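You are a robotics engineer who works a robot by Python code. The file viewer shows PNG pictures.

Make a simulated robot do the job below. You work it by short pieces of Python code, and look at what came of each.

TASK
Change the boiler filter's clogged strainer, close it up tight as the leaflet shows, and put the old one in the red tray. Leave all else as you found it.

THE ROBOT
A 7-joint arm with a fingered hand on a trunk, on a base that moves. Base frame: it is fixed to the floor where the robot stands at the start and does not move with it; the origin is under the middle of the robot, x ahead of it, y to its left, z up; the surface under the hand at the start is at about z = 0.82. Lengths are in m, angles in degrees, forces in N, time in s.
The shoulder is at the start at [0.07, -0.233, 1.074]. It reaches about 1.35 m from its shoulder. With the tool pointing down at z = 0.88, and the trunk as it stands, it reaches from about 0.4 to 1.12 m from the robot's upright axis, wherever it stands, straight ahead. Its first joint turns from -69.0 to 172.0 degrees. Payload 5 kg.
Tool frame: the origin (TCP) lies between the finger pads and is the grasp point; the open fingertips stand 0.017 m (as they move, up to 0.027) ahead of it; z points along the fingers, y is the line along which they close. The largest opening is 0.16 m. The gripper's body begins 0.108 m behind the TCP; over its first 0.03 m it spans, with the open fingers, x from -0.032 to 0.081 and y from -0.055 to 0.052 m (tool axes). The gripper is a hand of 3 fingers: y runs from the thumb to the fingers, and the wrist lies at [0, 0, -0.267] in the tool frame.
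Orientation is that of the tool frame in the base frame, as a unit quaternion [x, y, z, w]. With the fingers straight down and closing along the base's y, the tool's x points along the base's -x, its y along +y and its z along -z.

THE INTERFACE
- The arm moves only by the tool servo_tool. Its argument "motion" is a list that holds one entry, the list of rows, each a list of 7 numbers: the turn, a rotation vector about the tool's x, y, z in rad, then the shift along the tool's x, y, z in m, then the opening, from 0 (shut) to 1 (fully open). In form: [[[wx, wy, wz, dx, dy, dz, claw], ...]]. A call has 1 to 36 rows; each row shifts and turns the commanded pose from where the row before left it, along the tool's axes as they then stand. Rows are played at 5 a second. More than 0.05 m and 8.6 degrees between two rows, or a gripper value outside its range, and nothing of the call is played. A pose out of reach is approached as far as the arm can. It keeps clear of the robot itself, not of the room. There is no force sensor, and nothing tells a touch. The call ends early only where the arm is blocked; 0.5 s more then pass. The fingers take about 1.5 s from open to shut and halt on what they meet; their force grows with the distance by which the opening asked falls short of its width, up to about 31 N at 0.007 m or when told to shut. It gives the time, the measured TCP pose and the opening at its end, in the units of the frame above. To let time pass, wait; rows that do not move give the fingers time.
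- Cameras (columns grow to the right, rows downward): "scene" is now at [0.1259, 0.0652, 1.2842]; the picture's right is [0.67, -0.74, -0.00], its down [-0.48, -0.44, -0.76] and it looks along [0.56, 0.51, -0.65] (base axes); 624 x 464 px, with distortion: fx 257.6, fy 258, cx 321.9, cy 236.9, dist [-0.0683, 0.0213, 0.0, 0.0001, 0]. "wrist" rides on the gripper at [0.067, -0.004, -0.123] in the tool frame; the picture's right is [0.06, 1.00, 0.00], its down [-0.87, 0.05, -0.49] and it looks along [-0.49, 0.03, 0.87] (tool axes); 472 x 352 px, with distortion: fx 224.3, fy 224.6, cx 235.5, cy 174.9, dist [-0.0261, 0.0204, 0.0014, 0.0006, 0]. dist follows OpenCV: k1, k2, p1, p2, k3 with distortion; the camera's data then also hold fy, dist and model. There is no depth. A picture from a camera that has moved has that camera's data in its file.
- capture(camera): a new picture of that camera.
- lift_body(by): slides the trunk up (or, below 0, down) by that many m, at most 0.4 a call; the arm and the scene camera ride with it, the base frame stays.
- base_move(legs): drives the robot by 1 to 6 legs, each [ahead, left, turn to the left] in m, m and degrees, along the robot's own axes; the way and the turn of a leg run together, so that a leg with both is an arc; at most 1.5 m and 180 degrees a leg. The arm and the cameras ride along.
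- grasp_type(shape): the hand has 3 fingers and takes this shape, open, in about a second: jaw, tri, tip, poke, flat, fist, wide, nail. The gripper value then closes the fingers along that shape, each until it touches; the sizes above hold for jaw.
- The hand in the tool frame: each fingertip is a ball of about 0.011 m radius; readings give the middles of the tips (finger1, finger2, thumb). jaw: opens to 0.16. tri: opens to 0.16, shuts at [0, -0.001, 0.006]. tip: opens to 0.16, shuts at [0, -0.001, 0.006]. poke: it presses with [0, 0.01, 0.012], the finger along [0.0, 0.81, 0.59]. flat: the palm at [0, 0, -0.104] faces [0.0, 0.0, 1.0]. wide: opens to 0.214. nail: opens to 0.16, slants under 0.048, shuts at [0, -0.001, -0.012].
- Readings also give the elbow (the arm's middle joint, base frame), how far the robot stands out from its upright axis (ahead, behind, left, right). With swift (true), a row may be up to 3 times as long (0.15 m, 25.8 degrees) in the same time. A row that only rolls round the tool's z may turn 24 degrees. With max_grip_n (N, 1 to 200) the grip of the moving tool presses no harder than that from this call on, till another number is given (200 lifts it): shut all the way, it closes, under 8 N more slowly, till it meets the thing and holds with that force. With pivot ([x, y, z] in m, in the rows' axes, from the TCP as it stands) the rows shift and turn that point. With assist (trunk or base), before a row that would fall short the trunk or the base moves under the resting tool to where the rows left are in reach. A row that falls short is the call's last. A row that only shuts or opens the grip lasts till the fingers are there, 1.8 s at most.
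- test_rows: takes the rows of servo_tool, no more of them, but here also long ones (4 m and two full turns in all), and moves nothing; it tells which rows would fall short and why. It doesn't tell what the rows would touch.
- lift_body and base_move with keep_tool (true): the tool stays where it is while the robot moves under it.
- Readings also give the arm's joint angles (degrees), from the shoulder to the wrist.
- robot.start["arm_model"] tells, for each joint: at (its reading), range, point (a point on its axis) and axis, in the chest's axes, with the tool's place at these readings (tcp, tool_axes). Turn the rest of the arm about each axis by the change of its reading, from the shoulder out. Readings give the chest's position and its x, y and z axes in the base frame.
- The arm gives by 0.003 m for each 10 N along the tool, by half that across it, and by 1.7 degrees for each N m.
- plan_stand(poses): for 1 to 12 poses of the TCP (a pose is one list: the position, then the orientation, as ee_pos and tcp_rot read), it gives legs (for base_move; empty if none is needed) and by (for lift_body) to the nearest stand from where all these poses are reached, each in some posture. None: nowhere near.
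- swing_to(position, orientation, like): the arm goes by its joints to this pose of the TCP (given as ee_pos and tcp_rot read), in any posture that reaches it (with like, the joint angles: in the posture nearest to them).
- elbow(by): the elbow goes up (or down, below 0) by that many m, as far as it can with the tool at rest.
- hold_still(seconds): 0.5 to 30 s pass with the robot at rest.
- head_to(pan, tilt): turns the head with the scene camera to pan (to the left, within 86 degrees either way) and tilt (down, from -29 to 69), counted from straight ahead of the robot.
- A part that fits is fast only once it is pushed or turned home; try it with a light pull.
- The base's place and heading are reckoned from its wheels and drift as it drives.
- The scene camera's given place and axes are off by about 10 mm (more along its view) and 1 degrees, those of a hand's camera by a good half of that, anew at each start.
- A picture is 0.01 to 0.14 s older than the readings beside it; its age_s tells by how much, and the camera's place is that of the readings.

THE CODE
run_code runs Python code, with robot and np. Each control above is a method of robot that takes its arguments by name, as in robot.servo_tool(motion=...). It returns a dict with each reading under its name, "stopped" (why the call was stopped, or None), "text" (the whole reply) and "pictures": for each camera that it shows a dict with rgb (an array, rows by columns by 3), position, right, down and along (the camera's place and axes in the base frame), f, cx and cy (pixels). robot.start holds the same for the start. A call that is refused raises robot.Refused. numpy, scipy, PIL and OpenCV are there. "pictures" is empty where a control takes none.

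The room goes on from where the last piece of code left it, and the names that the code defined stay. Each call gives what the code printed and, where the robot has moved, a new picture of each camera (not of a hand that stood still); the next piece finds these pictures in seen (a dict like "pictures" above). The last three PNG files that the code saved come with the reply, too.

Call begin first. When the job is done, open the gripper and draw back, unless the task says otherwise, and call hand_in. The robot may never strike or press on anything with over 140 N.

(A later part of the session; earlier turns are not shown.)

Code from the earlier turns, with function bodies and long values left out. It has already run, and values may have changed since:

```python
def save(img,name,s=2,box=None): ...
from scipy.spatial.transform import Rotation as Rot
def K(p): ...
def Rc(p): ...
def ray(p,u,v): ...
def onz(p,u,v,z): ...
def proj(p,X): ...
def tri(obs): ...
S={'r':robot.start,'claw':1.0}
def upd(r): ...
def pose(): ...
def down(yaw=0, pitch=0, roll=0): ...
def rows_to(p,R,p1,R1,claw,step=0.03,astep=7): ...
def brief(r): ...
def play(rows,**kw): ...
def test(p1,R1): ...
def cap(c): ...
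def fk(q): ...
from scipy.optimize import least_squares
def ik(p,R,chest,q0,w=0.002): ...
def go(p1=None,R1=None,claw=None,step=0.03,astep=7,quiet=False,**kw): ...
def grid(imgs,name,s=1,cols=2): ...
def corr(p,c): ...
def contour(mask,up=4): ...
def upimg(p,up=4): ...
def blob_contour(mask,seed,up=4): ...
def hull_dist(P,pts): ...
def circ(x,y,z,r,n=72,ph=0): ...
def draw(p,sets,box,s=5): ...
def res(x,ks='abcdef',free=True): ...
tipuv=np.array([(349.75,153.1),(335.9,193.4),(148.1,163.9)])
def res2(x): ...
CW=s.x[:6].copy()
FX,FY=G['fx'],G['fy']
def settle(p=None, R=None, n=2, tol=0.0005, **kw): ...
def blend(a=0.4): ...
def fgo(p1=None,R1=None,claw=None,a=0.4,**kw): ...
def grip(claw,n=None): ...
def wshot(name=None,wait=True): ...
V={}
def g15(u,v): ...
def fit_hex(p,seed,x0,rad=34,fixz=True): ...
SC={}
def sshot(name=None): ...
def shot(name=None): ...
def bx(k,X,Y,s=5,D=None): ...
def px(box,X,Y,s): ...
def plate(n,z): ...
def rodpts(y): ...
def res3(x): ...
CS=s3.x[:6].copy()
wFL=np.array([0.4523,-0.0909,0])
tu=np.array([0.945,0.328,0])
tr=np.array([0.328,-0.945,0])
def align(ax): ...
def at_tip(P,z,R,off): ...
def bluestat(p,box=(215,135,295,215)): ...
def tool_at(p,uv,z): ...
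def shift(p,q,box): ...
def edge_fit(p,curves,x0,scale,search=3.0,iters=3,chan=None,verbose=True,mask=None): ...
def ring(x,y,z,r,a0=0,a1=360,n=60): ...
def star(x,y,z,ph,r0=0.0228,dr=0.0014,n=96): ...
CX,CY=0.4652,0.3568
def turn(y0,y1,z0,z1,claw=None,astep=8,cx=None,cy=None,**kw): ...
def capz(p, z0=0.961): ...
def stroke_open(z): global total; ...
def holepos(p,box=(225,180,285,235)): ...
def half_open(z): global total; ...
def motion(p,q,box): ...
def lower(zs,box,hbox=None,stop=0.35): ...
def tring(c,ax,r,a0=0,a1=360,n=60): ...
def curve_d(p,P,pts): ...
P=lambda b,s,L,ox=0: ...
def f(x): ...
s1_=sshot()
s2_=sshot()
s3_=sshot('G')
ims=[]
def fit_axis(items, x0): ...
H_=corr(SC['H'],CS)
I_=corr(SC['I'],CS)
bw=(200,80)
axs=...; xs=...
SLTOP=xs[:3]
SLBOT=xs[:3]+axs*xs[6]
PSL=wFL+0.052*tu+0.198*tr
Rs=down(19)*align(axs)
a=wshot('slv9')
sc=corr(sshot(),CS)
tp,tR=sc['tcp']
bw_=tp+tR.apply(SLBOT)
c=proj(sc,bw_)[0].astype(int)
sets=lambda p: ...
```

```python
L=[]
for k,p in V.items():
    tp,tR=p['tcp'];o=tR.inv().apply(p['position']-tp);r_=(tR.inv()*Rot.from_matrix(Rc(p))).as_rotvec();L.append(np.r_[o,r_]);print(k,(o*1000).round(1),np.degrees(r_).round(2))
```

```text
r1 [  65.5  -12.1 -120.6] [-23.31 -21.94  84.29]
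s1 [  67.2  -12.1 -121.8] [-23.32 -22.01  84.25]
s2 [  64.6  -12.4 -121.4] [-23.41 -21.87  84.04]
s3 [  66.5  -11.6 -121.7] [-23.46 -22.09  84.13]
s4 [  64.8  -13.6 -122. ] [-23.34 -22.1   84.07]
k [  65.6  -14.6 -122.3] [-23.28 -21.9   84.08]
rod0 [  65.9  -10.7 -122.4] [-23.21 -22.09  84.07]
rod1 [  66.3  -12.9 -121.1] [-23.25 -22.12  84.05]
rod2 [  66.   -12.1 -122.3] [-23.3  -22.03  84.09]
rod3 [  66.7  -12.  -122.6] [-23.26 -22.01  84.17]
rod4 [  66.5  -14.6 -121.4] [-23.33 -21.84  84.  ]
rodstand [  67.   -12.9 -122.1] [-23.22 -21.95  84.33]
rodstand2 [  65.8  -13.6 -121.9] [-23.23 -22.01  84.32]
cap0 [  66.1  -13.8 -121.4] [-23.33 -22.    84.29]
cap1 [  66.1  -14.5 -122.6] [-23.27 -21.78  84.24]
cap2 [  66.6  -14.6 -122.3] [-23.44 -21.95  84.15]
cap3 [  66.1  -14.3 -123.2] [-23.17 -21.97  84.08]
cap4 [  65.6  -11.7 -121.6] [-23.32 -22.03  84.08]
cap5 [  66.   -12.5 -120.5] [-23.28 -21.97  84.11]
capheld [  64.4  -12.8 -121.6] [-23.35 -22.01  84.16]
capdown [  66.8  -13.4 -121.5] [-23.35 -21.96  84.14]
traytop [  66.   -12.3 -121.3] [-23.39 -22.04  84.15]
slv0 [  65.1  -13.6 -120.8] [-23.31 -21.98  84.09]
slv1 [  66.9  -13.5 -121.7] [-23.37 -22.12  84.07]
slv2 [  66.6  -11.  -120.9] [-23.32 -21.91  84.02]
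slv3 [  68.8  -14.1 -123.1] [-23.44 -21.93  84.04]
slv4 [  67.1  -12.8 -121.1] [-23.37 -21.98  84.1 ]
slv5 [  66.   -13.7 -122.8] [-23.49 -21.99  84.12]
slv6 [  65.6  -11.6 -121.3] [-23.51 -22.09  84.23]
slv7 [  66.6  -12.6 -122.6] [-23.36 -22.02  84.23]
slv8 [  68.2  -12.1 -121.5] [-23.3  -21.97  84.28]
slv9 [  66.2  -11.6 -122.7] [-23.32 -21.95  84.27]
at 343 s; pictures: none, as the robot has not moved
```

```python
L=np.array(L);CAMO=L[:,:3].mean(0);CAMR=Rot.from_rotvec(L[:,3:]).mean();print(CAMO)
def tie(p):
    tp,tR=p['tcp'];R2=Rot.from_matrix(Rc(p))*CAMR.inv();Rm=Rot.from_quat([tR.as_quat(),R2.as_quat()]).mean()
    t2=p['position']-R2.apply(CAMO);tm=(tp+t2)/2
    q=dict(p);q['tcp']=(tm,Rm);q['position']=tm+Rm.apply(CAMO);q['right'],q['down'],q['along']=(Rm*CAMR).as_matrix().T;return q
def toolcam(p):
    q=dict(p);q['position']=CAMO.copy();q['right'],q['down'],q['along']=CAMR.as_matrix().T;q['tcp']=(np.zeros(3),Rot.identity());return q
for k in V: V[k]=tie(V[k])
def wshot(name=None,wait=True):
    if wait: upd(robot.hold_still(seconds=0.5))
    q=tie(corr(shot(),CW))
    if name: V[name]=q
    return q
tc=toolcam(V['slv9'])
print('tip check',proj(tc,[[0.015,0.0622,0.0062],[-0.015,0.0622,0.0062],[0,-0.0643,0.0048]])-tipuv)
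xs,axs=fit_axis([(H_,0,bx('H',283,126,6),1),(H_,1,bx('H',293,287,6),1),(H_,2,bx('H',352,730,6),1),(I_,1,bx('I',305,293,6),1),(I_,2,bx('I',345,730,6),1),
  (V['slv9'],0,px((195,90),350,529,6),2),(V['slv9'],2,px((195,90),266,188,6),2)],[0,0.002,0,0,0,0.026,0.125])
SLTOP=xs[:3];SLBOT=xs[:3]+axs*xs[6];print(SLBOT,np.degrees(axs[:2]))
Rs=down(19)*align(axs)
fgo(at_tip(PSL,0.829,Rs,SLBOT),Rs,step=0.015)
lower(S['cmd'][0][2]-np.arange(0.002,0.014,0.0015),(370,50,440,120),(232,158,275,198))
```

```text
[ 0.0662 -0.0129 -0.1218]
tip check [[ 0.9517  0.4054]
 [ 1.1045  0.1695]
 [-0.3421 -0.1295]]
[-0.0005  0.0018 -0.004  -0.0053 -0.0526  0.0314  0.1274] [-1.5 -0.9  0.4  0.3  0.3 -0.1 -2.1 -0.2 -2.5 -0.7 -0.4 -0.5  0.3 -1.4]
[-0.0012 -0.0049  0.1233] [-0.3033 -3.0103]
t 343.3 pos [ 0.5653 -0.2613  0.952 ] ypr [19.2  0.1  2.9] gap 0.0129 J [145.0, 47.4, -127.6, 129.4, -70.3, 32.1, 56.8] elb [0.32, -0.6251, 1.3925] stop None
   err mm [-1.1  1.3 -0.4] deg [-0.02 -0.24  0.22]
cmd 0.9502 meas [ 0.567  -0.2621  0.9495] bg px/mm 0.59 [ 1.16 -0.21] held [-0.01 -0.  ]
cmd 0.9487 meas [ 0.5666 -0.2615  0.948 ] bg px/mm 0.83 [ 1.22 -0.23] held [ 0.   -0.01]
cmd 0.9472 meas [ 0.5654 -0.2628  0.9458] bg px/mm 1.13 [1.64 0.43] held [0.   0.01]
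cmd 0.9457 meas [ 0.5662 -0.2613  0.9462] bg px/mm 0.32 [0.41 0.24] held [ 0.   -0.01]
cmd 0.9442 meas [ 0.5672 -0.262   0.9446] bg px/mm 0.81 [ 1.2 -0.2] held [0.01 0.02]
cmd 0.9427 meas [ 0.5668 -0.261   0.9422] bg px/mm 0.63 [ 0.9  -0.31] held [0.   0.11]
cmd 0.9412 meas [ 0.5659 -0.2622  0.9438] bg px/mm 0.57 [0.28 0.81] held [0.08 0.16]
cmd 0.9397 meas [ 0.5665 -0.2608  0.9415] bg px/mm 0.71 [ 0.71 -0.8 ] held [0.28 0.61]
at 352 s; pictures: scene, wrist
```

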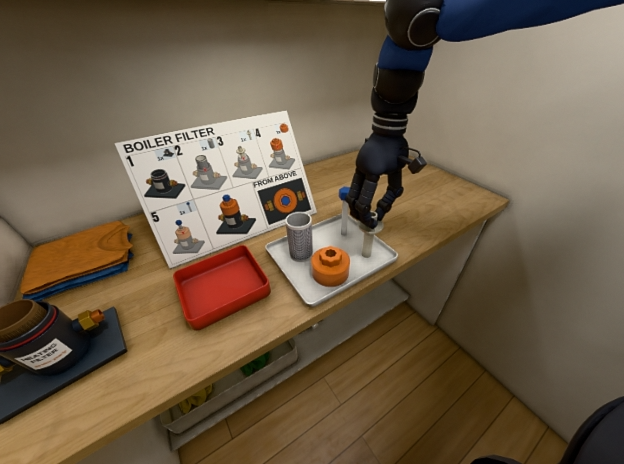

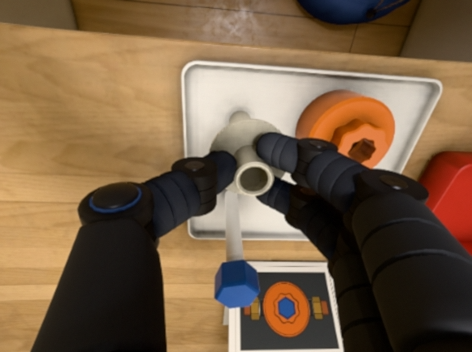

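```python
p=S['cmd'][0].copy();p[2]=0.9418;go(p,quiet=True)
ims=[]
for c in (0.06,0.085,0.11,0.135,0.17,0.22):
    r=play([[0,0,0,0,0,0,c]]*2);a=wshot();print(c,S['r']['finger_gap'],S['r']['fingertips'])
    ims.append(draw(a,[],(195,95,305,215),4))
upd(robot.hold_still(seconds=2))
grid(ims,'a.png',1,3)
SL_down=dict(cmd=S['cmd'],img=wshot('slvstand'))
```

```text
0.06 0.0131 [[0.0155, 0.0132, 0.006], [-0.0154, 0.016, 0.006], [0.0, -0.0175, 0.0047]]
0.085 0.015 [[0.0144, 0.0139, 0.0066], [-0.0152, 0.0166, 0.0074], [0.0002, -0.0194, 0.0039]]
0.11 0.0181 [[0.0147, 0.0156, 0.0055], [-0.0151, 0.0169, 0.0064], [0.0001, -0.0216, 0.0045]]
0.135 0.0217 [[0.0153, 0.0168, 0.0056], [-0.0153, 0.0195, 0.006], [-0.0007, -0.0231, 0.0041]]
0.17 0.0283 [[0.0142, 0.0246, 0.0053], [-0.015, 0.0242, 0.0064], [0.0003, -0.0262, 0.0048]]
0.22 0.0354 [[0.0146, 0.0281, 0.006], [-0.0151, 0.0279, 0.0052], [-0.0002, -0.0299, 0.0053]]
at 363 s; pictures: scene, wrist, a.png
```

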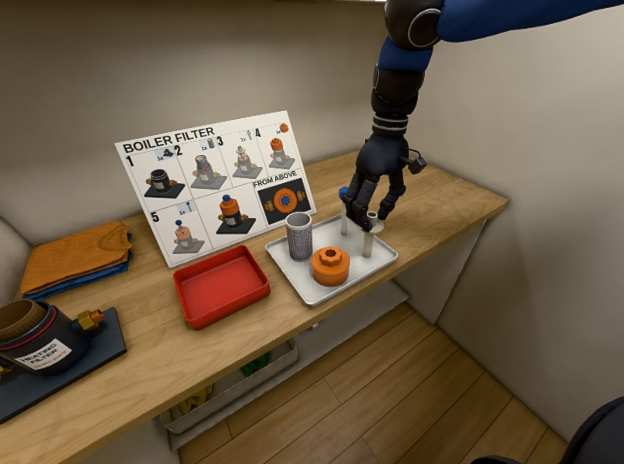

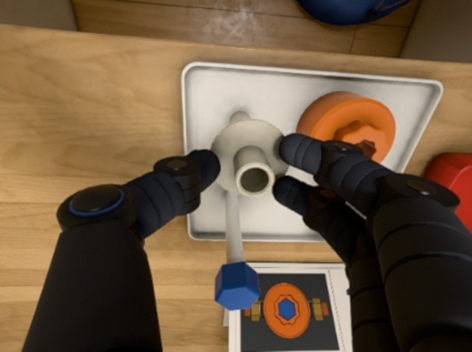

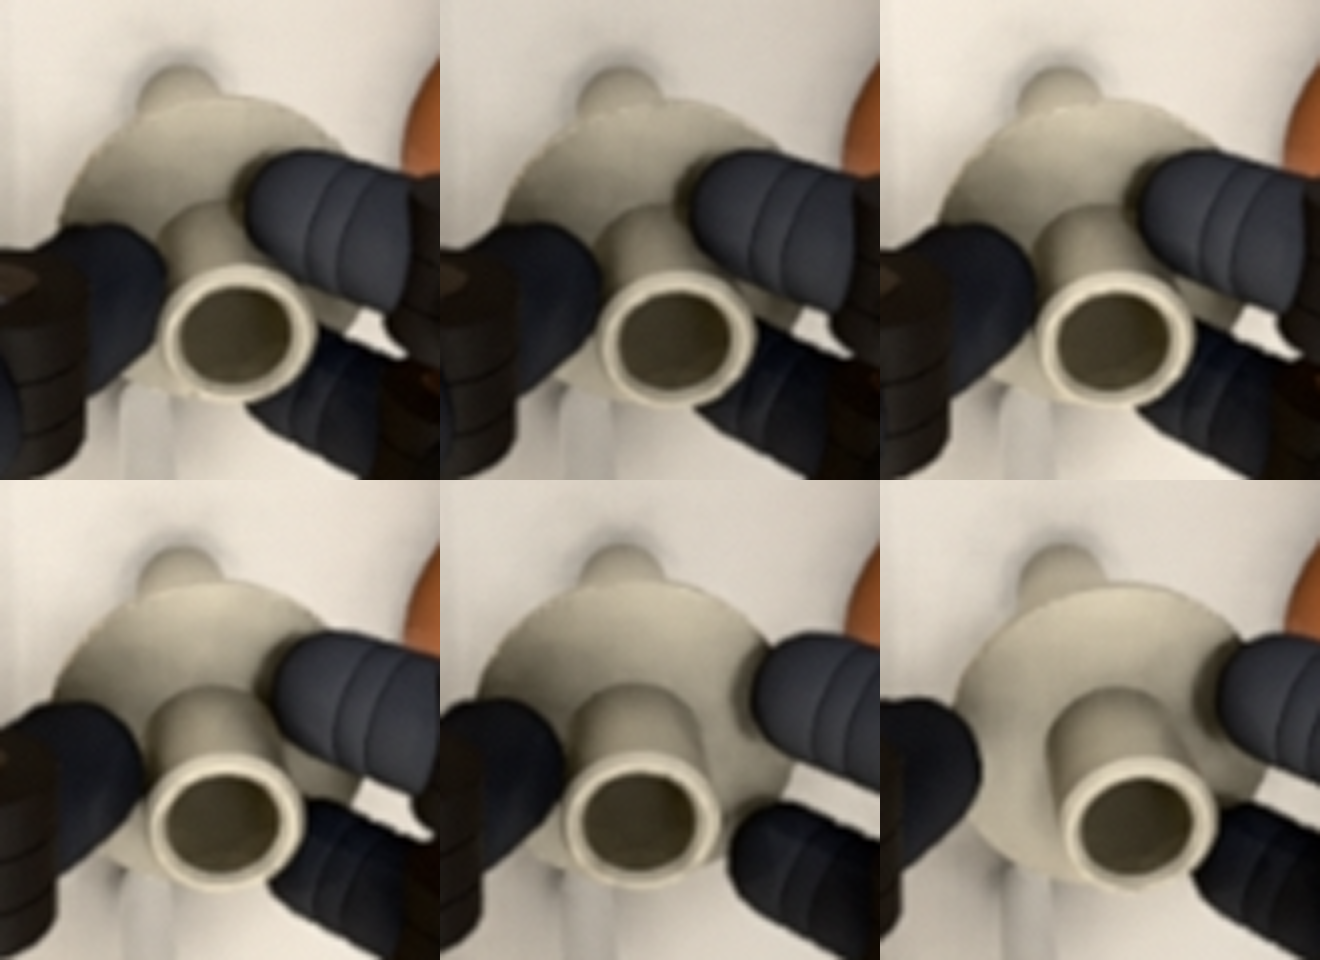

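```python
ims=[]
p=S['cmd'][0].copy()
for dz in (0.003,0.008,0.03):
    go(p+[0,0,dz],step=0.003 if dz<0.01 else 0.008,quiet=True);upd(robot.hold_still(seconds=1));a=wshot();ims.append(draw(a,[],(195,85,305,205),4))
    if dz==0.008: V['slvstand2']=a
grid(ims,'a.png',1,3)
```

```text
at 370 s; pictures: scene, wrist, a.png
```

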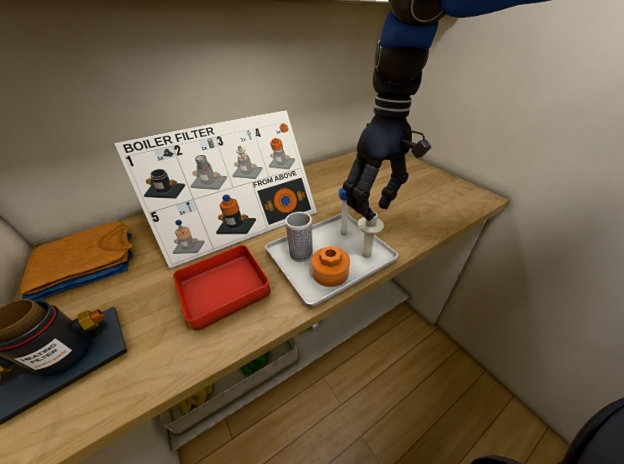

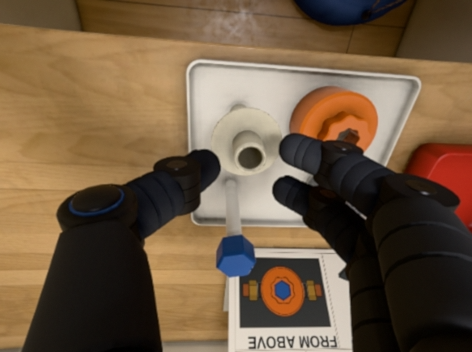

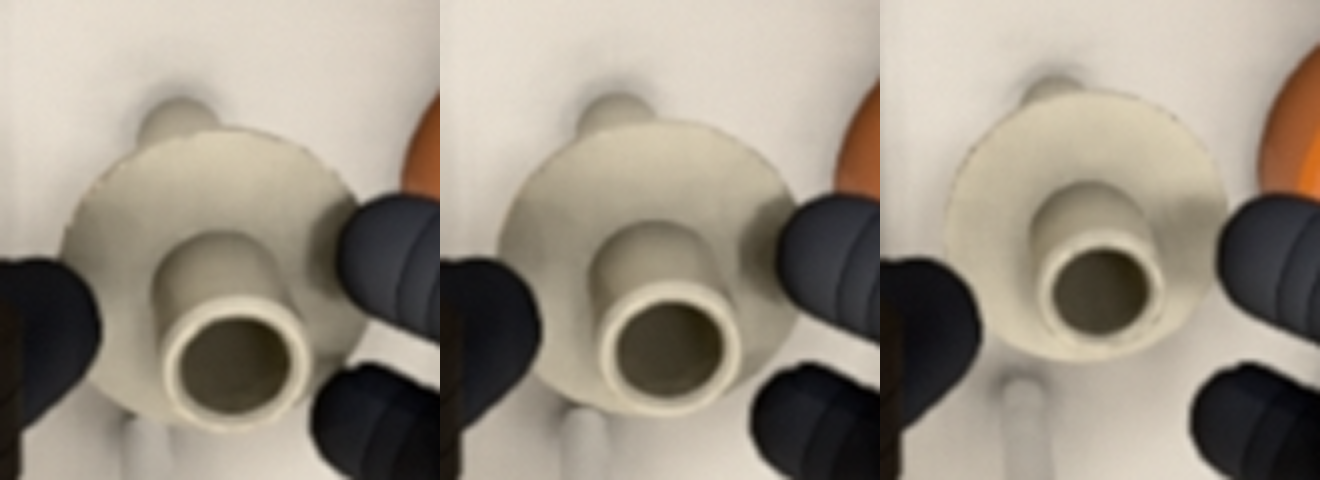

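```python
fgo(S['cmd'][0]+[-0.01,0,0.08],down(19),step=0.02)
fgo([0.49,0.15,1.07],down(25),0.5)
robot.head_to(pan=38,tilt=35)
fgo([CX,CY,1.05],down(25))
fgo([CX+0.045,CY+0.021,1.02],down(25));a_=wshot('old_top')
fgo([CX,CY,1.0],down(25))
a=wshot('old0');sc=corr(sshot(),CS);c=proj(sc,[FX,FY,0.92])[0].astype(int)
xo=edge_fit(a,lambda x:ring(x[0],x[1],0.955,x[2],25-100,25+100),[CX,CY,0.0285],0.001,4)
sets=lambda p:[proj(p,circ(xo[0],xo[1],0.955,xo[2],36)),proj(p,circ(CX,CY,0.934,0.033,36))]
grid([draw(a,sets(a),(180,60,320,200),5),draw(sc,sets(sc),(c[0]-50,c[1]-55,c[0]+50,c[1]+45),7),draw(a_,[],(170,0,310,140),5)],'a.png')
```

```text
t 371.4 pos [ 0.5575 -0.2619  1.0514] ypr [19.2  0.1  0.2] gap 0.0354 J [152.8, 44.5, -125.2, 125.7, -76.9, 41.2, 53.1] elb [0.2831, -0.6062, 1.4402] stop None
   err mm [ 1.5  0.2 -0.4] deg [0.21 0.15 0.23]
t 374.6 pos [0.49   0.1488 1.0679] ypr [24.6  0.4 -0.3] gap 0.0789 J [143.5, 8.8, -101.9, 115.2, -61.2, 46.2, 88.2] elb [0.4081, -0.2836, 1.5196] stop None
   err mm [ 0.  -1.2 -2.1] deg [-0.41  0.26 -0.4 ]
t 378.1 pos [0.467  0.3583 1.0516] ypr [24.7  0.2 -0.1] gap 0.0792 J [141.9, -11.8, -98.8, 96.4, -60.3, 47.5, 92.5] elb [0.408, -0.0818, 1.4964] stop None
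   err mm [1.8 1.5 1.6] deg [-0.16  0.2  -0.29]
t 379.6 pos [0.5134 0.3786 1.0194] ypr [25.1  0.   0. ] gap 0.0792 J [139.8, -14.6, -103.4, 91.5, -58.7, 46.8, 88.6] elb [0.422, -0.0568, 1.4796] stop None
   err mm [ 3.2  0.8 -0.6] deg [0.   0.   0.07]
t 381.1 pos [0.4657 0.3575 1.0001] ypr [25.2 -0.1  0.1] gap 0.0792 J [138.7, -12.3, -99.9, 99.6, -58.1, 42.5, 95.1] elb [0.4336, -0.0784, 1.4782] stop None
   err mm [0.5 0.7 0.1] deg [ 0.14 -0.09  0.18]
fit [0.466  0.3562 0.0278] med res 0.38 n 51
at 382 s; pictures: scene, wrist, a.png
```

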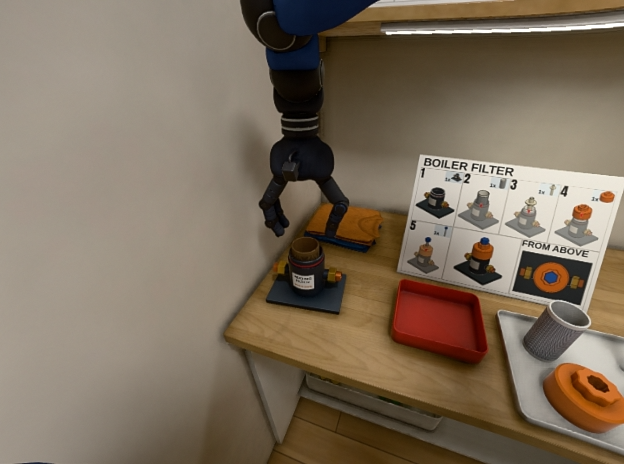

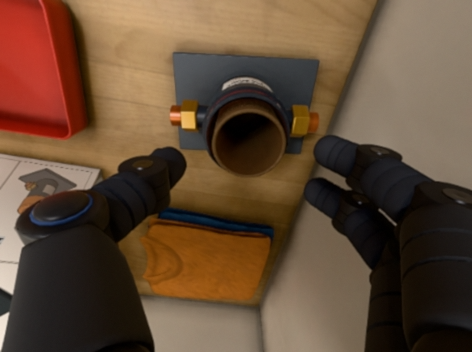

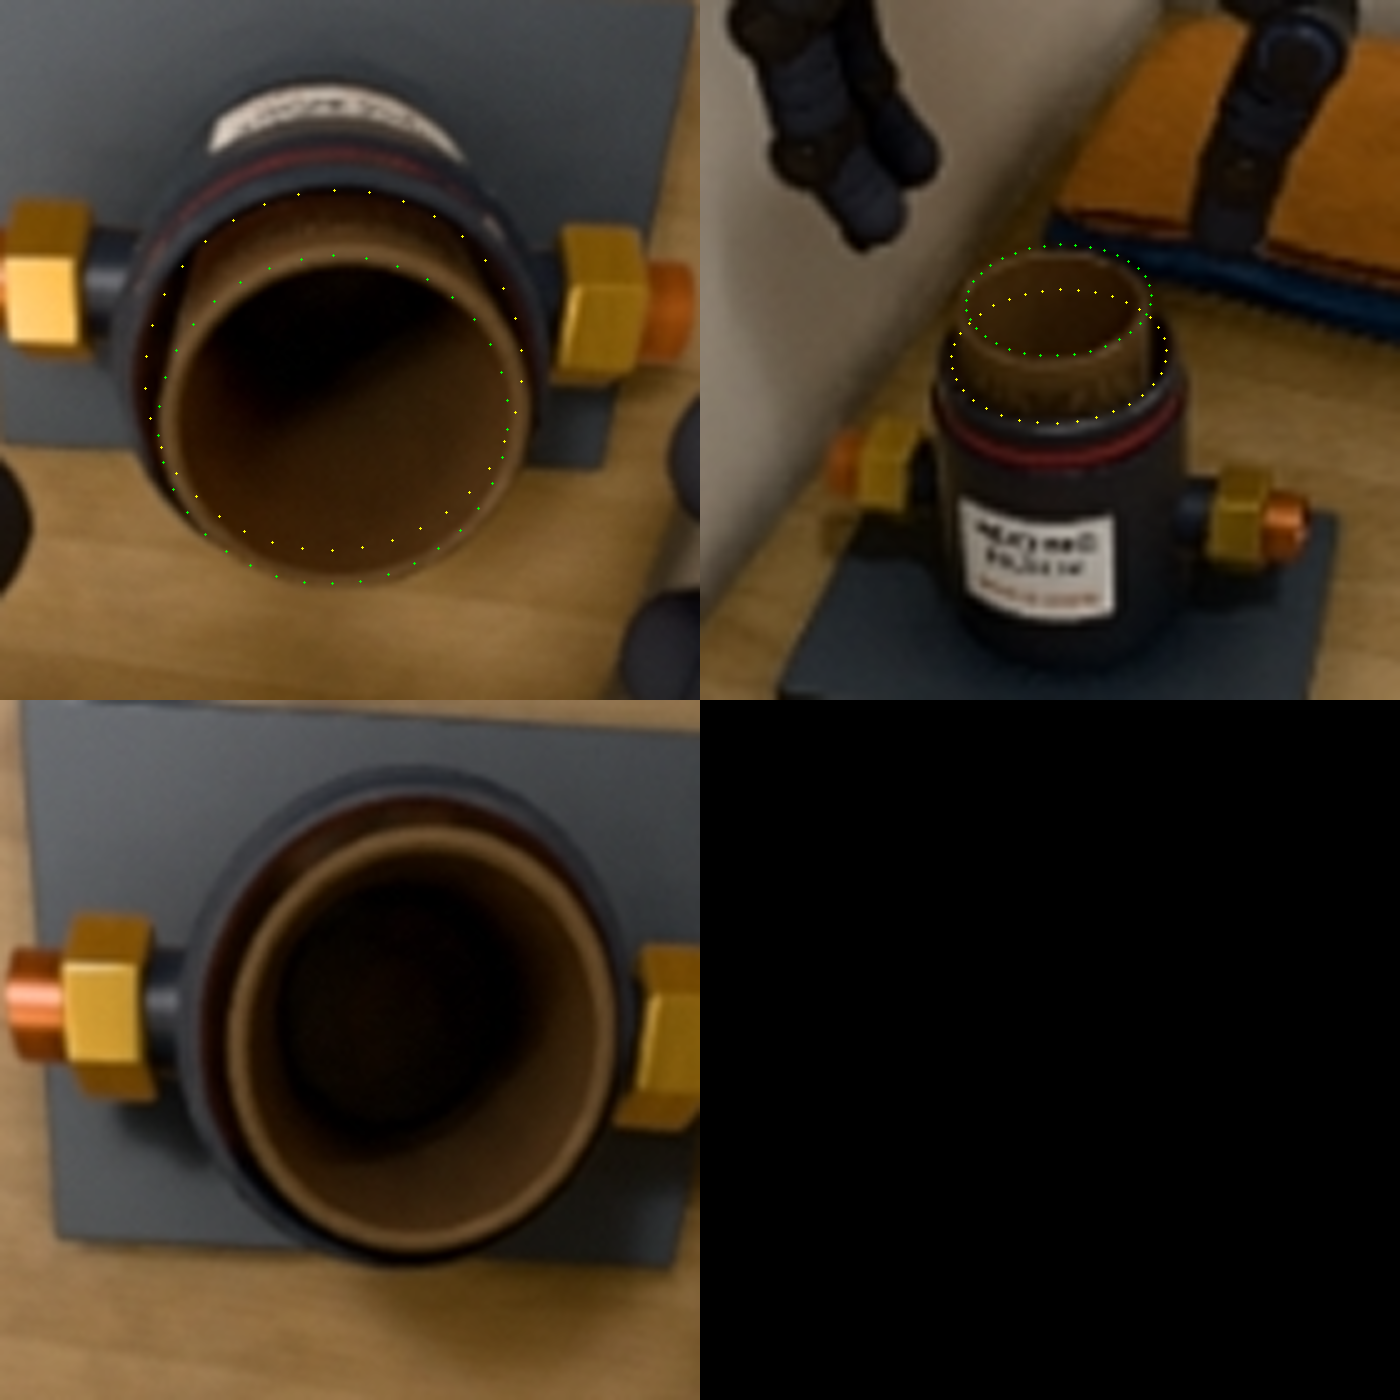

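```python
b1=(180,60);b2=(c[0]-50,c[1]-55)
OLD=dict(a=a,sc=sc,b2=b2)
print(tri([(a,*px(b1,344,415,5)),(sc,*px(b2,1057-700,302,7)),(a_,*px((170,0),421,1036-700,5))]))
xo=edge_fit(a,lambda x:ring(x[0],x[1],0.954,x[2],25+100,25+260),[0.4655,0.3575,0.0265],0.001,2)
xo2=edge_fit(a_,lambda x:ring(x[0],x[1],0.954,x[2]),[0.4655,0.3575,0.029],0.001,2)
print(a['tcp'][0],S['cmd'][0])
S['cmd']=(a['tcp'][0].copy(),S['cmd'][1])
Rg=down(25);pg=np.array([0.4652,0.3575,0.954])-Rg.apply([0,0.001,0])
go(pg,Rg,0.48,step=0.01)
a0=wshot('old1')
grip(0.0,10)
a1=wshot('old2');sc=sshot()
go(pg+[0,0,0.02],step=0.004)
a2=wshot('old3');sc2=sshot();print(S['r']['fingertips'])
grid([draw(a1,[],(170,90,330,250),4),draw(a2,[],(170,90,330,250),4),draw(sc,[],(265,215,345,295),8),draw(sc2,[],(265,205,345,285),8)],'a.png')
```

```text
(array([0.4624, 0.3553, 0.956 ]), [array([-0.9977, -0.422 ]), array([-0.5737, -0.0618]), array([-0.5534,  0.6736])])
fit [0.4656 0.358  0.0271] med res 0.19 n 58
fit [0.4656 0.3568 0.0282] med res 0.33 n 54
[0.4657 0.3564 1.0005] [0.4654 0.3571 1.    ]
t 383.1 pos [0.4656 0.3551 0.9534] ypr [25.3 -0.1  0.1] gap 0.0768 J [135.8, -13.3, -101.4, 101.6, -56.5, 38.3, 97.0] elb [0.4507, -0.0688, 1.4561] stop None
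   err mm [-0.  -1.5 -0.6] deg [ 0.14 -0.09  0.29]
t 385.5 pos [0.4648 0.3563 0.9553] ypr [25.2 -0.   0.2] gap 0.0529 J [135.9, -13.2, -101.3, 101.5, -56.5, 38.4, 96.9] elb [0.4465, -0.0668, 1.4589] stop None
   tips [[0.0149, 0.0374, 0.0058], [-0.0153, 0.0371, 0.0061], [-0.0002, -0.0359, 0.0045]]
t 388.1 pos [0.4664 0.3559 0.9721] ypr [25.2 -0.1  0.1] gap 0.0494 J [136.8, -12.8, -100.6, 100.9, -57.4, 39.9, 96.2] elb [0.4446, -0.0713, 1.4627] stop None
   err mm [ 0.8 -0.7 -1.9] deg [ 0.14 -0.09  0.18]
[[0.0149, 0.0374, 0.0058], [-0.0153, 0.0361, 0.0072], [0.0003, -0.0361, 0.0046]]
at 389 s; pictures: scene, wrist, a.png
```

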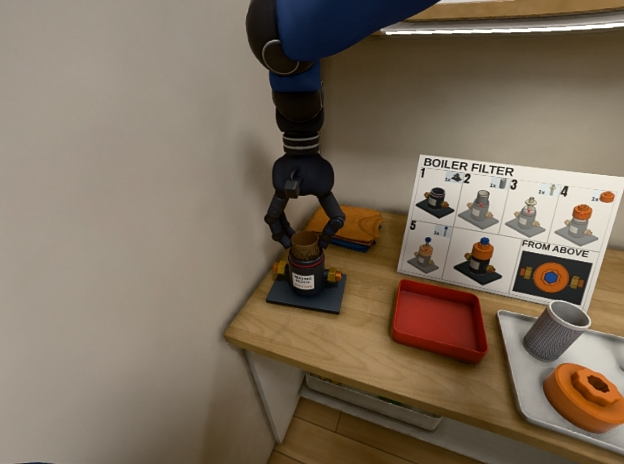

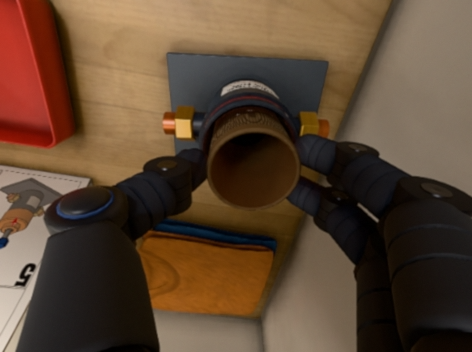

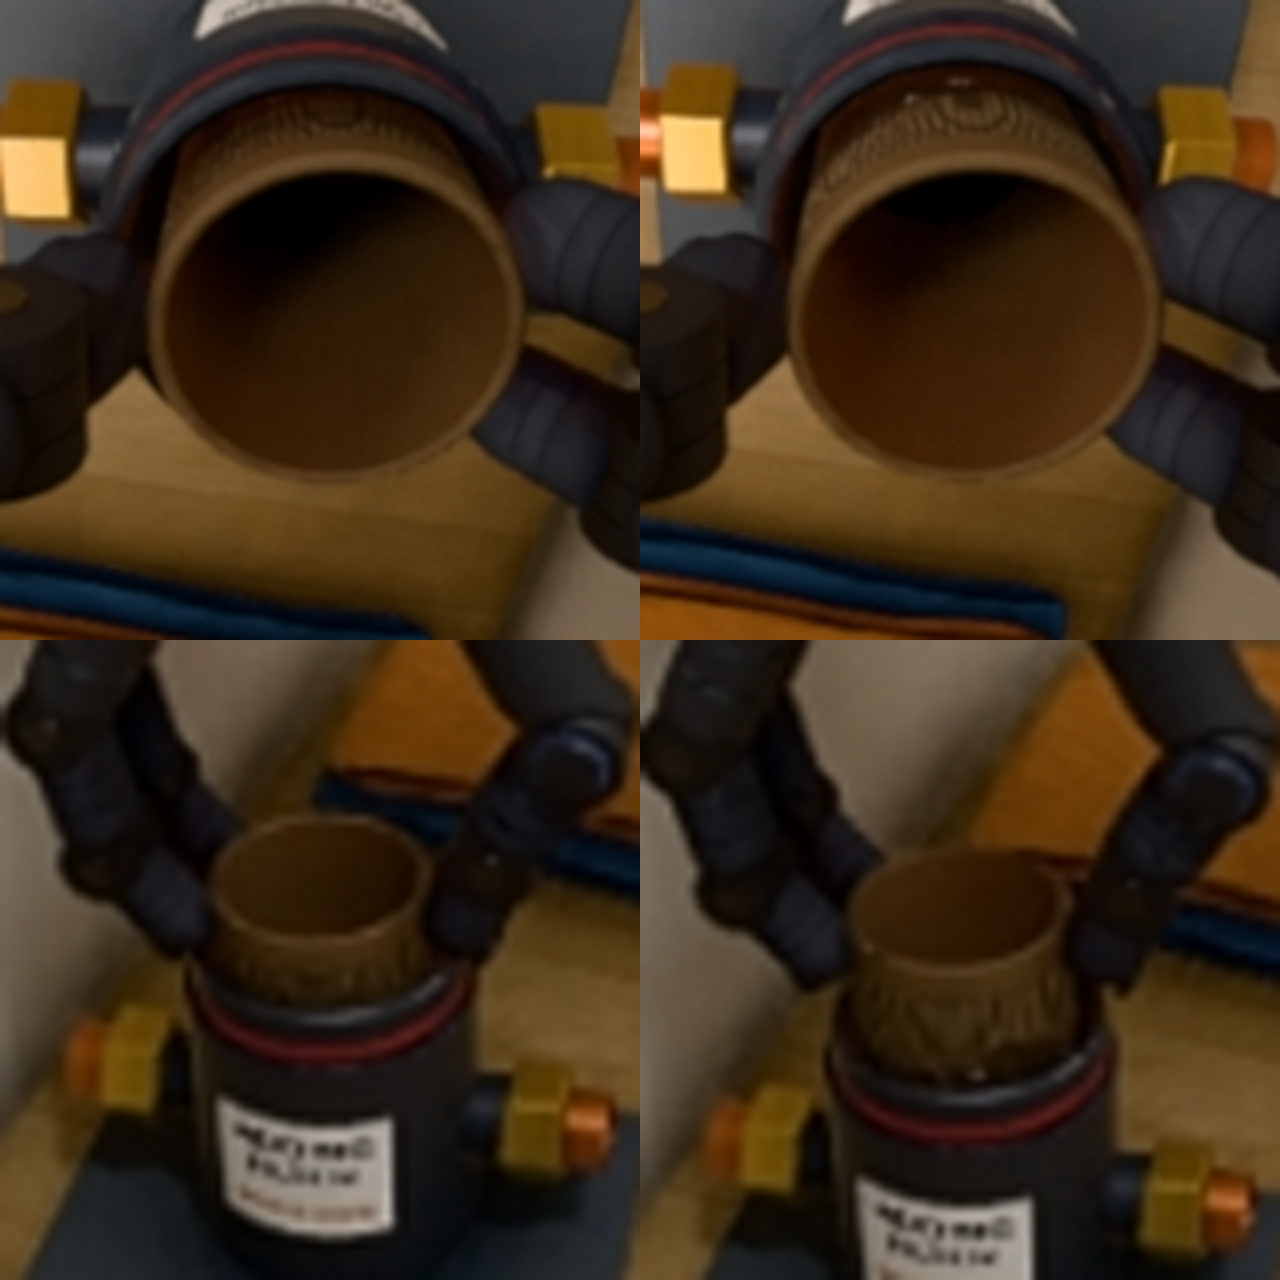

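```python
go(pg+[0,0,0.06],step=0.008);s1_=sshot()
go(pg+[0,0,0.125],step=0.01);upd(robot.hold_still(seconds=0.5));s2_=sshot('J');a=wshot('old4')
s2c=corr(s2_,CS);tp,tR=s2_['tcp'];top=tp+tR.apply([0,0.002,0]);bot=tp+tR.apply([0,0.002,0.104])
sets=lambda p:[proj(p,circ(*top,0.0285,30)),proj(p,circ(*bot,0.028,30))]
grid([draw(s1_,[],(255,170,355,300),5),draw(s2c,sets(s2c),(255,170,355,300),5),draw(a,sets(a),(200,85,300,215),5)],'a.png',1,3)
```

```text
t 390.2 pos [0.4634 0.3564 1.0134] ypr [25.3 -0.1  0.2] gap 0.0494 J [139.7, -12.0, -99.5, 99.1, -58.3, 43.7, 94.7] elb [0.4274, -0.0785, 1.4823] stop None
   err mm [-2.2 -0.2 -0.6] deg [0.22 0.05 0.29]
t 392.1 pos [0.4657 0.3571 1.0787] ypr [25.3 -0.2  0.2] gap 0.0494 J [144.2, -11.1, -98.5, 95.5, -60.4, 49.9, 91.2] elb [0.3924, -0.0895, 1.5127] stop None
   err mm [ 0.1  0.5 -0.3] deg [ 0.25 -0.06  0.29]
at 393 s; pictures: scene, wrist, a.png
```

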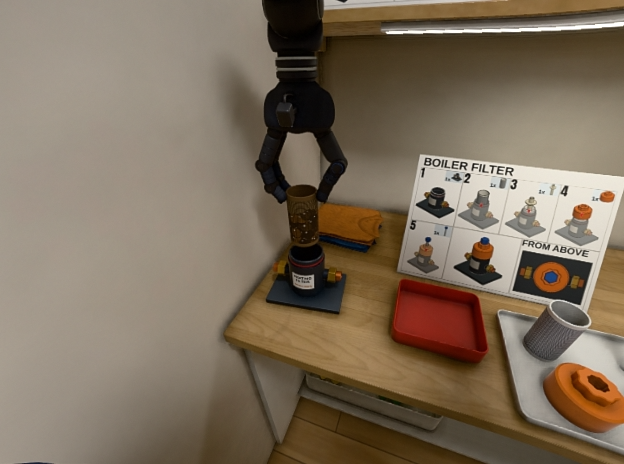

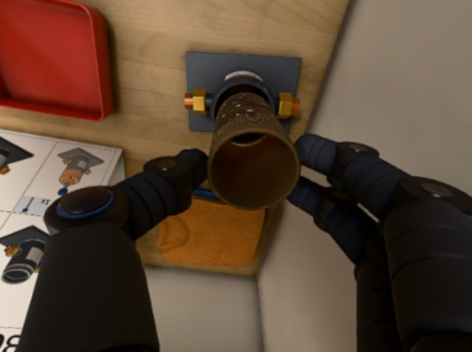

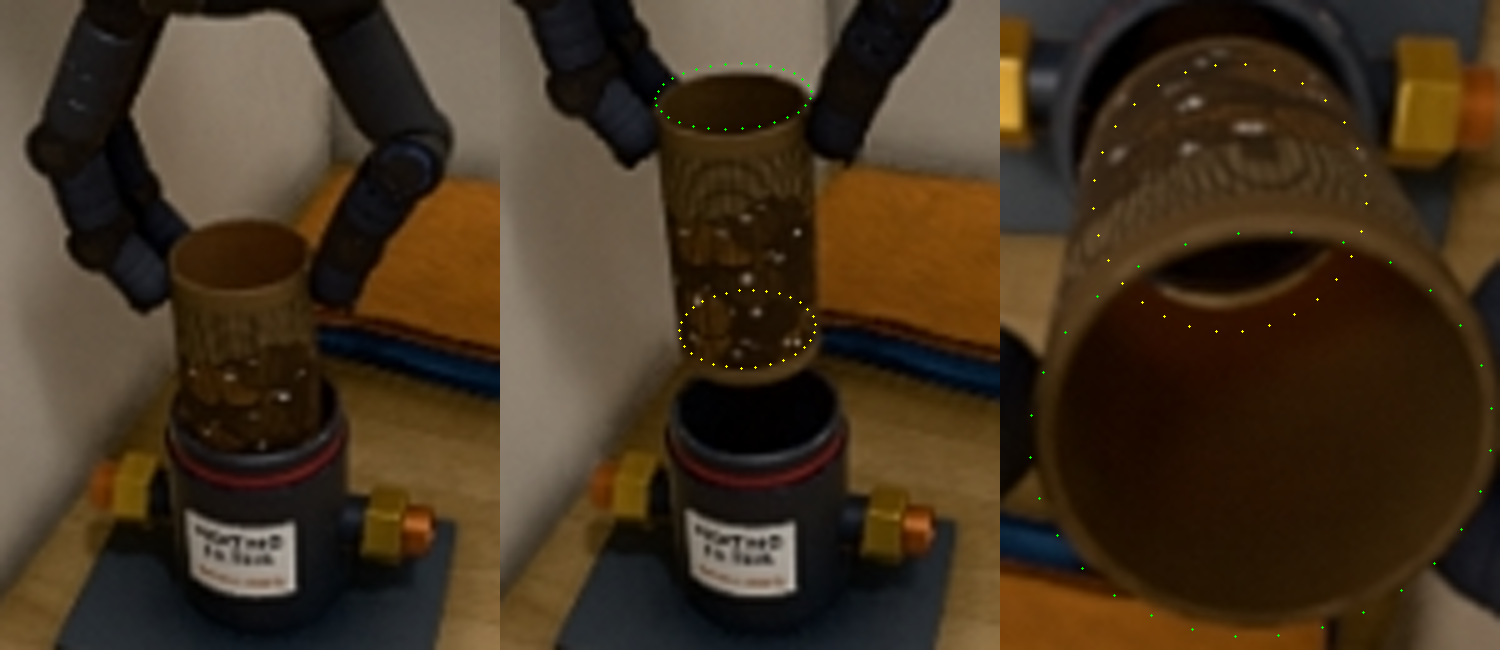

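```python
fgo([0.47,0.30,1.09],down(22))
robot.head_to(pan=15,tilt=38)
RED=np.array([0.553,0.078,0])
Ro=down(19)*align(np.array([0.003,0,0.108]))
fgo([RED[0],RED[1],1.05],Ro)
fgo([RED[0],RED[1],0.945],Ro,step=0.02)
a=wshot();sc=corr(sshot(),CS);c=proj(sc,[RED[0],RED[1],0.88])[0].astype(int)
grid([draw(sc,[proj(sc,circ(RED[0],RED[1],0.822,0.028,30))],(c[0]-70,c[1]-70,c[0]+70,c[1]+70),5),draw(a,[],(180,70,320,210),5)],'a.png')
```

```text
t 394.0 pos [0.4687 0.2995 1.0891] ypr [22.1 -0.1  0.1] gap 0.0494 J [144.3, -5.3, -98.3, 101.2, -61.1, 49.4, 93.7] elb [0.3981, -0.1424, 1.5213] stop None
   err mm [-1.3 -0.5 -0.9] deg [ 0.13 -0.09  0.15]
t 397.6 pos [0.552  0.0786 1.0476] ypr [18.9 -1.6 -0. ] gap 0.0503 J [142.4, 14.7, -108.0, 116.8, -62.0, 41.6, 85.9] elb [0.4158, -0.3427, 1.5049] stop None
   err mm [-1.   0.6 -2.4] deg [-0.03 -0.04 -0.11]
t 400.0 pos [0.5537 0.0772 0.9459] ypr [18.9 -1.6 -0.2] gap 0.0503 J [135.3, 13.5, -110.4, 121.3, -59.0, 31.3, 89.9] elb [0.4699, -0.3331, 1.4571] stop None
   err mm [ 0.7 -0.8  0.9] deg [-0.14 -0.06 -0.12]
at 401 s; pictures: scene, wrist, a.png
```

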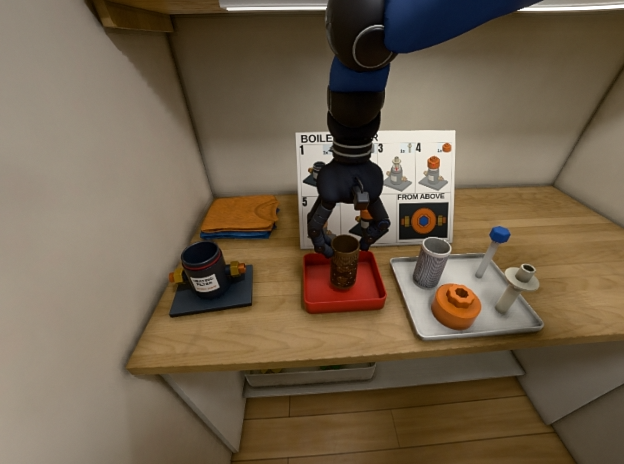

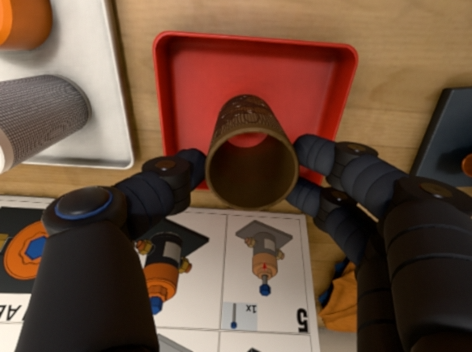

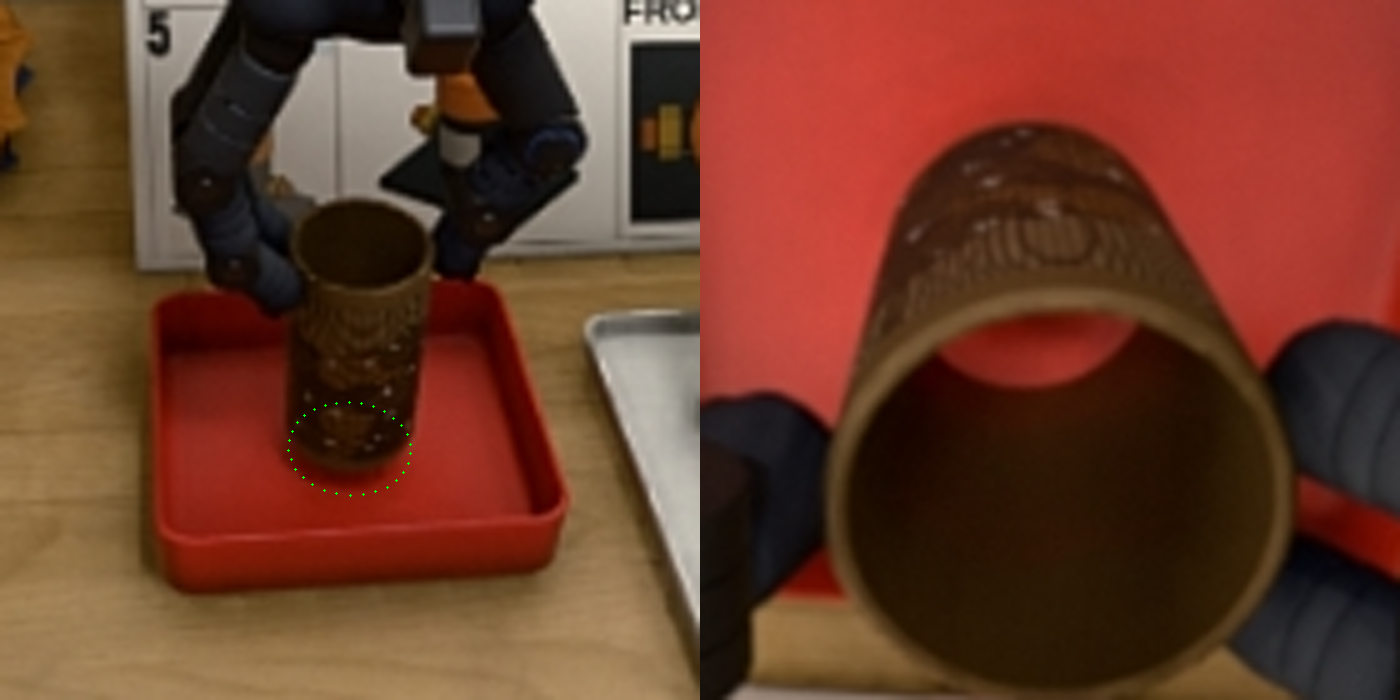

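```python
def lower2(zs,hbox,thr=0.25,extra=None):
    ref=wshot()
    for z in zs:
        p=S['cmd'][0].copy();p[2]=z;go(p,quiet=True,step=0.004);a=wshot()
        h=motion(ref,a,hbox)
        print('cmd',round(z,4),'meas',a['tcp'][0],'held',h.round(2))
        if not np.hypot(*h)<thr: print('contact');return True
    return False
lower2(np.arange(0.938,0.921,-0.0015),(222,112,285,150))
```

```text
cmd 0.938 meas [0.5535 0.0765 0.9394] held [-0.02  0.08]
cmd 0.9365 meas [0.554  0.076  0.9367] held [-0.02  0.08]
cmd 0.935 meas [0.5539 0.0758 0.9353] held [-0.02  0.  ]
cmd 0.9335 meas [0.5537 0.0781 0.9344] held [ 0.01 -0.02]
cmd 0.932 meas [0.5529 0.0781 0.9331] held [ 0.05 -0.09]
cmd 0.9305 meas [0.5532 0.0778 0.9315] held [ 0.09 -0.15]
cmd 0.929 meas [0.553  0.0776 0.9302] held [ 0.1  -0.24]
contact
at 409 s; pictures: scene, wrist
```

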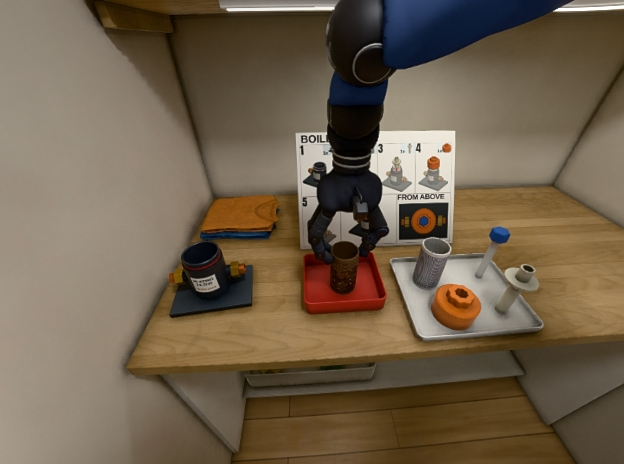

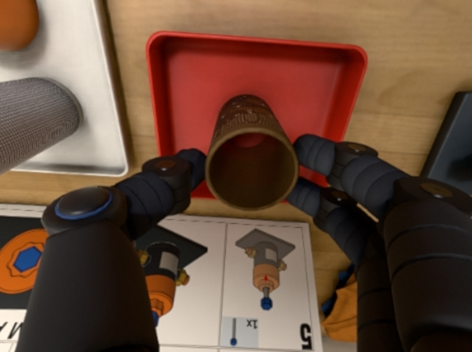

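```python
lower2(np.arange(0.9275,0.9195,-0.0015),(222,112,285,150),thr=0.45)
```

```text
cmd 0.9275 meas [0.5539 0.0777 0.9294] held [0.17 0.37]
cmd 0.926 meas [0.5541 0.078  0.9287] held [0.12 0.67]
contact
at 411 s; pictures: scene, wrist
```

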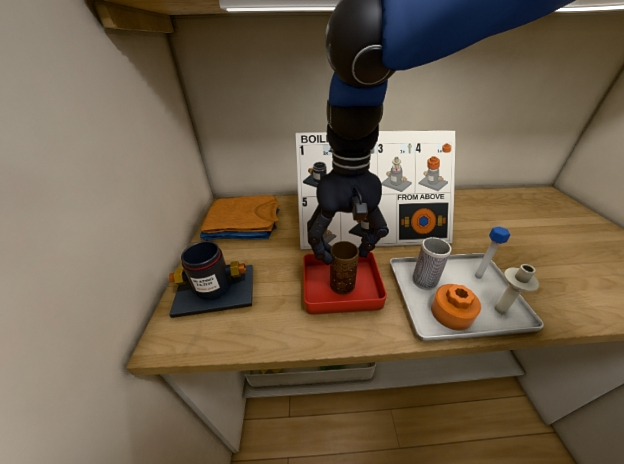

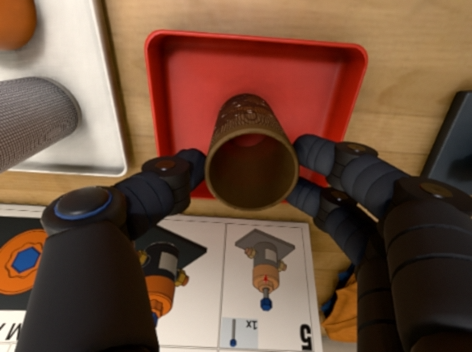

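```python
p=S['cmd'][0].copy();p[2]=0.928;go(p,quiet=True)
for c in (0.30,0.33,0.36,0.40,0.48): play([[0,0,0,0,0,0,c]]*2)
fgo(p+[0,0,0.05],step=0.015)
fgo([0.52,0.15,1.04],down(25))
robot.head_to(pan=38,tilt=35)
fgo([CX+0.06,CY+0.028,1.02],down(25))
fgo([CX+0.06,CY+0.028,0.97],down(25));a_=wshot('empty1')
fgo([CX,CY,0.99],down(25));a=wshot('empty2')
def gam(p,g=0.45):
    q=dict(p);q['rgb']=(255*(p['rgb']/255.)**g).astype(np.uint8);return q
xb=edge_fit(a,lambda x:ring(x[0],x[1],0.934,x[2]),[CX,CY,0.033],0.001,3)
grid([draw(gam(a_),[],(170,0,310,140),5),draw(gam(a),[proj(a,circ(xb[0],xb[1],0.934,xb[2],36))],(180,60,320,200),5)],'a.png')
```

```text
t 416.5 pos [0.5534 0.077  0.9774] ypr [19.1 -1.4 -0. ] gap 0.0759 J [137.5, 14.1, -109.4, 120.2, -60.0, 34.6, 88.9] elb [0.453, -0.3345, 1.4717] stop None
   err mm [ 0.1 -0.7 -0.6] deg [-0.01  0.21  0.16]
t 417.8 pos [0.5194 0.1511 1.0425] ypr [25.  0.  0.] gap 0.0759 J [141.6, 8.1, -104.8, 114.1, -59.9, 43.2, 86.1] elb [0.4257, -0.2742, 1.5065] stop None
   err mm [-0.6  1.1  2.5] deg [ 0.    0.   -0.04]
t 421.1 pos [0.5241 0.3856 1.0196] ypr [25.   0.2 -0.1] gap 0.076 J [138.5, -15.5, -103.0, 88.8, -61.5, 46.8, 86.1] elb [0.4248, -0.0484, 1.4645] stop None
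   err mm [-1.1  0.8 -0.4] deg [-0.16  0.2  -0.04]
t 422.5 pos [0.5252 0.3845 0.9711] ypr [25.1  0.   0. ] gap 0.076 J [134.8, -15.8, -103.6, 91.2, -60.6, 41.8, 88.1] elb [0.4554, -0.0436, 1.4434] stop None
   err mm [ 0.  -0.3  1.1] deg [0.   0.   0.07]
t 424.7 pos [0.4644 0.3573 0.9896] ypr [25.1  0.   0. ] gap 0.076 J [136.1, -12.5, -98.2, 99.5, -61.4, 40.5, 94.3] elb [0.45, -0.0758, 1.4612] stop None
   err mm [-0.8  0.5 -0.4] deg [0.   0.   0.07]
fit [0.4655 0.3564 0.034 ] med res 0.2 n 55
at 425 s; pictures: scene, wrist, a.png
```

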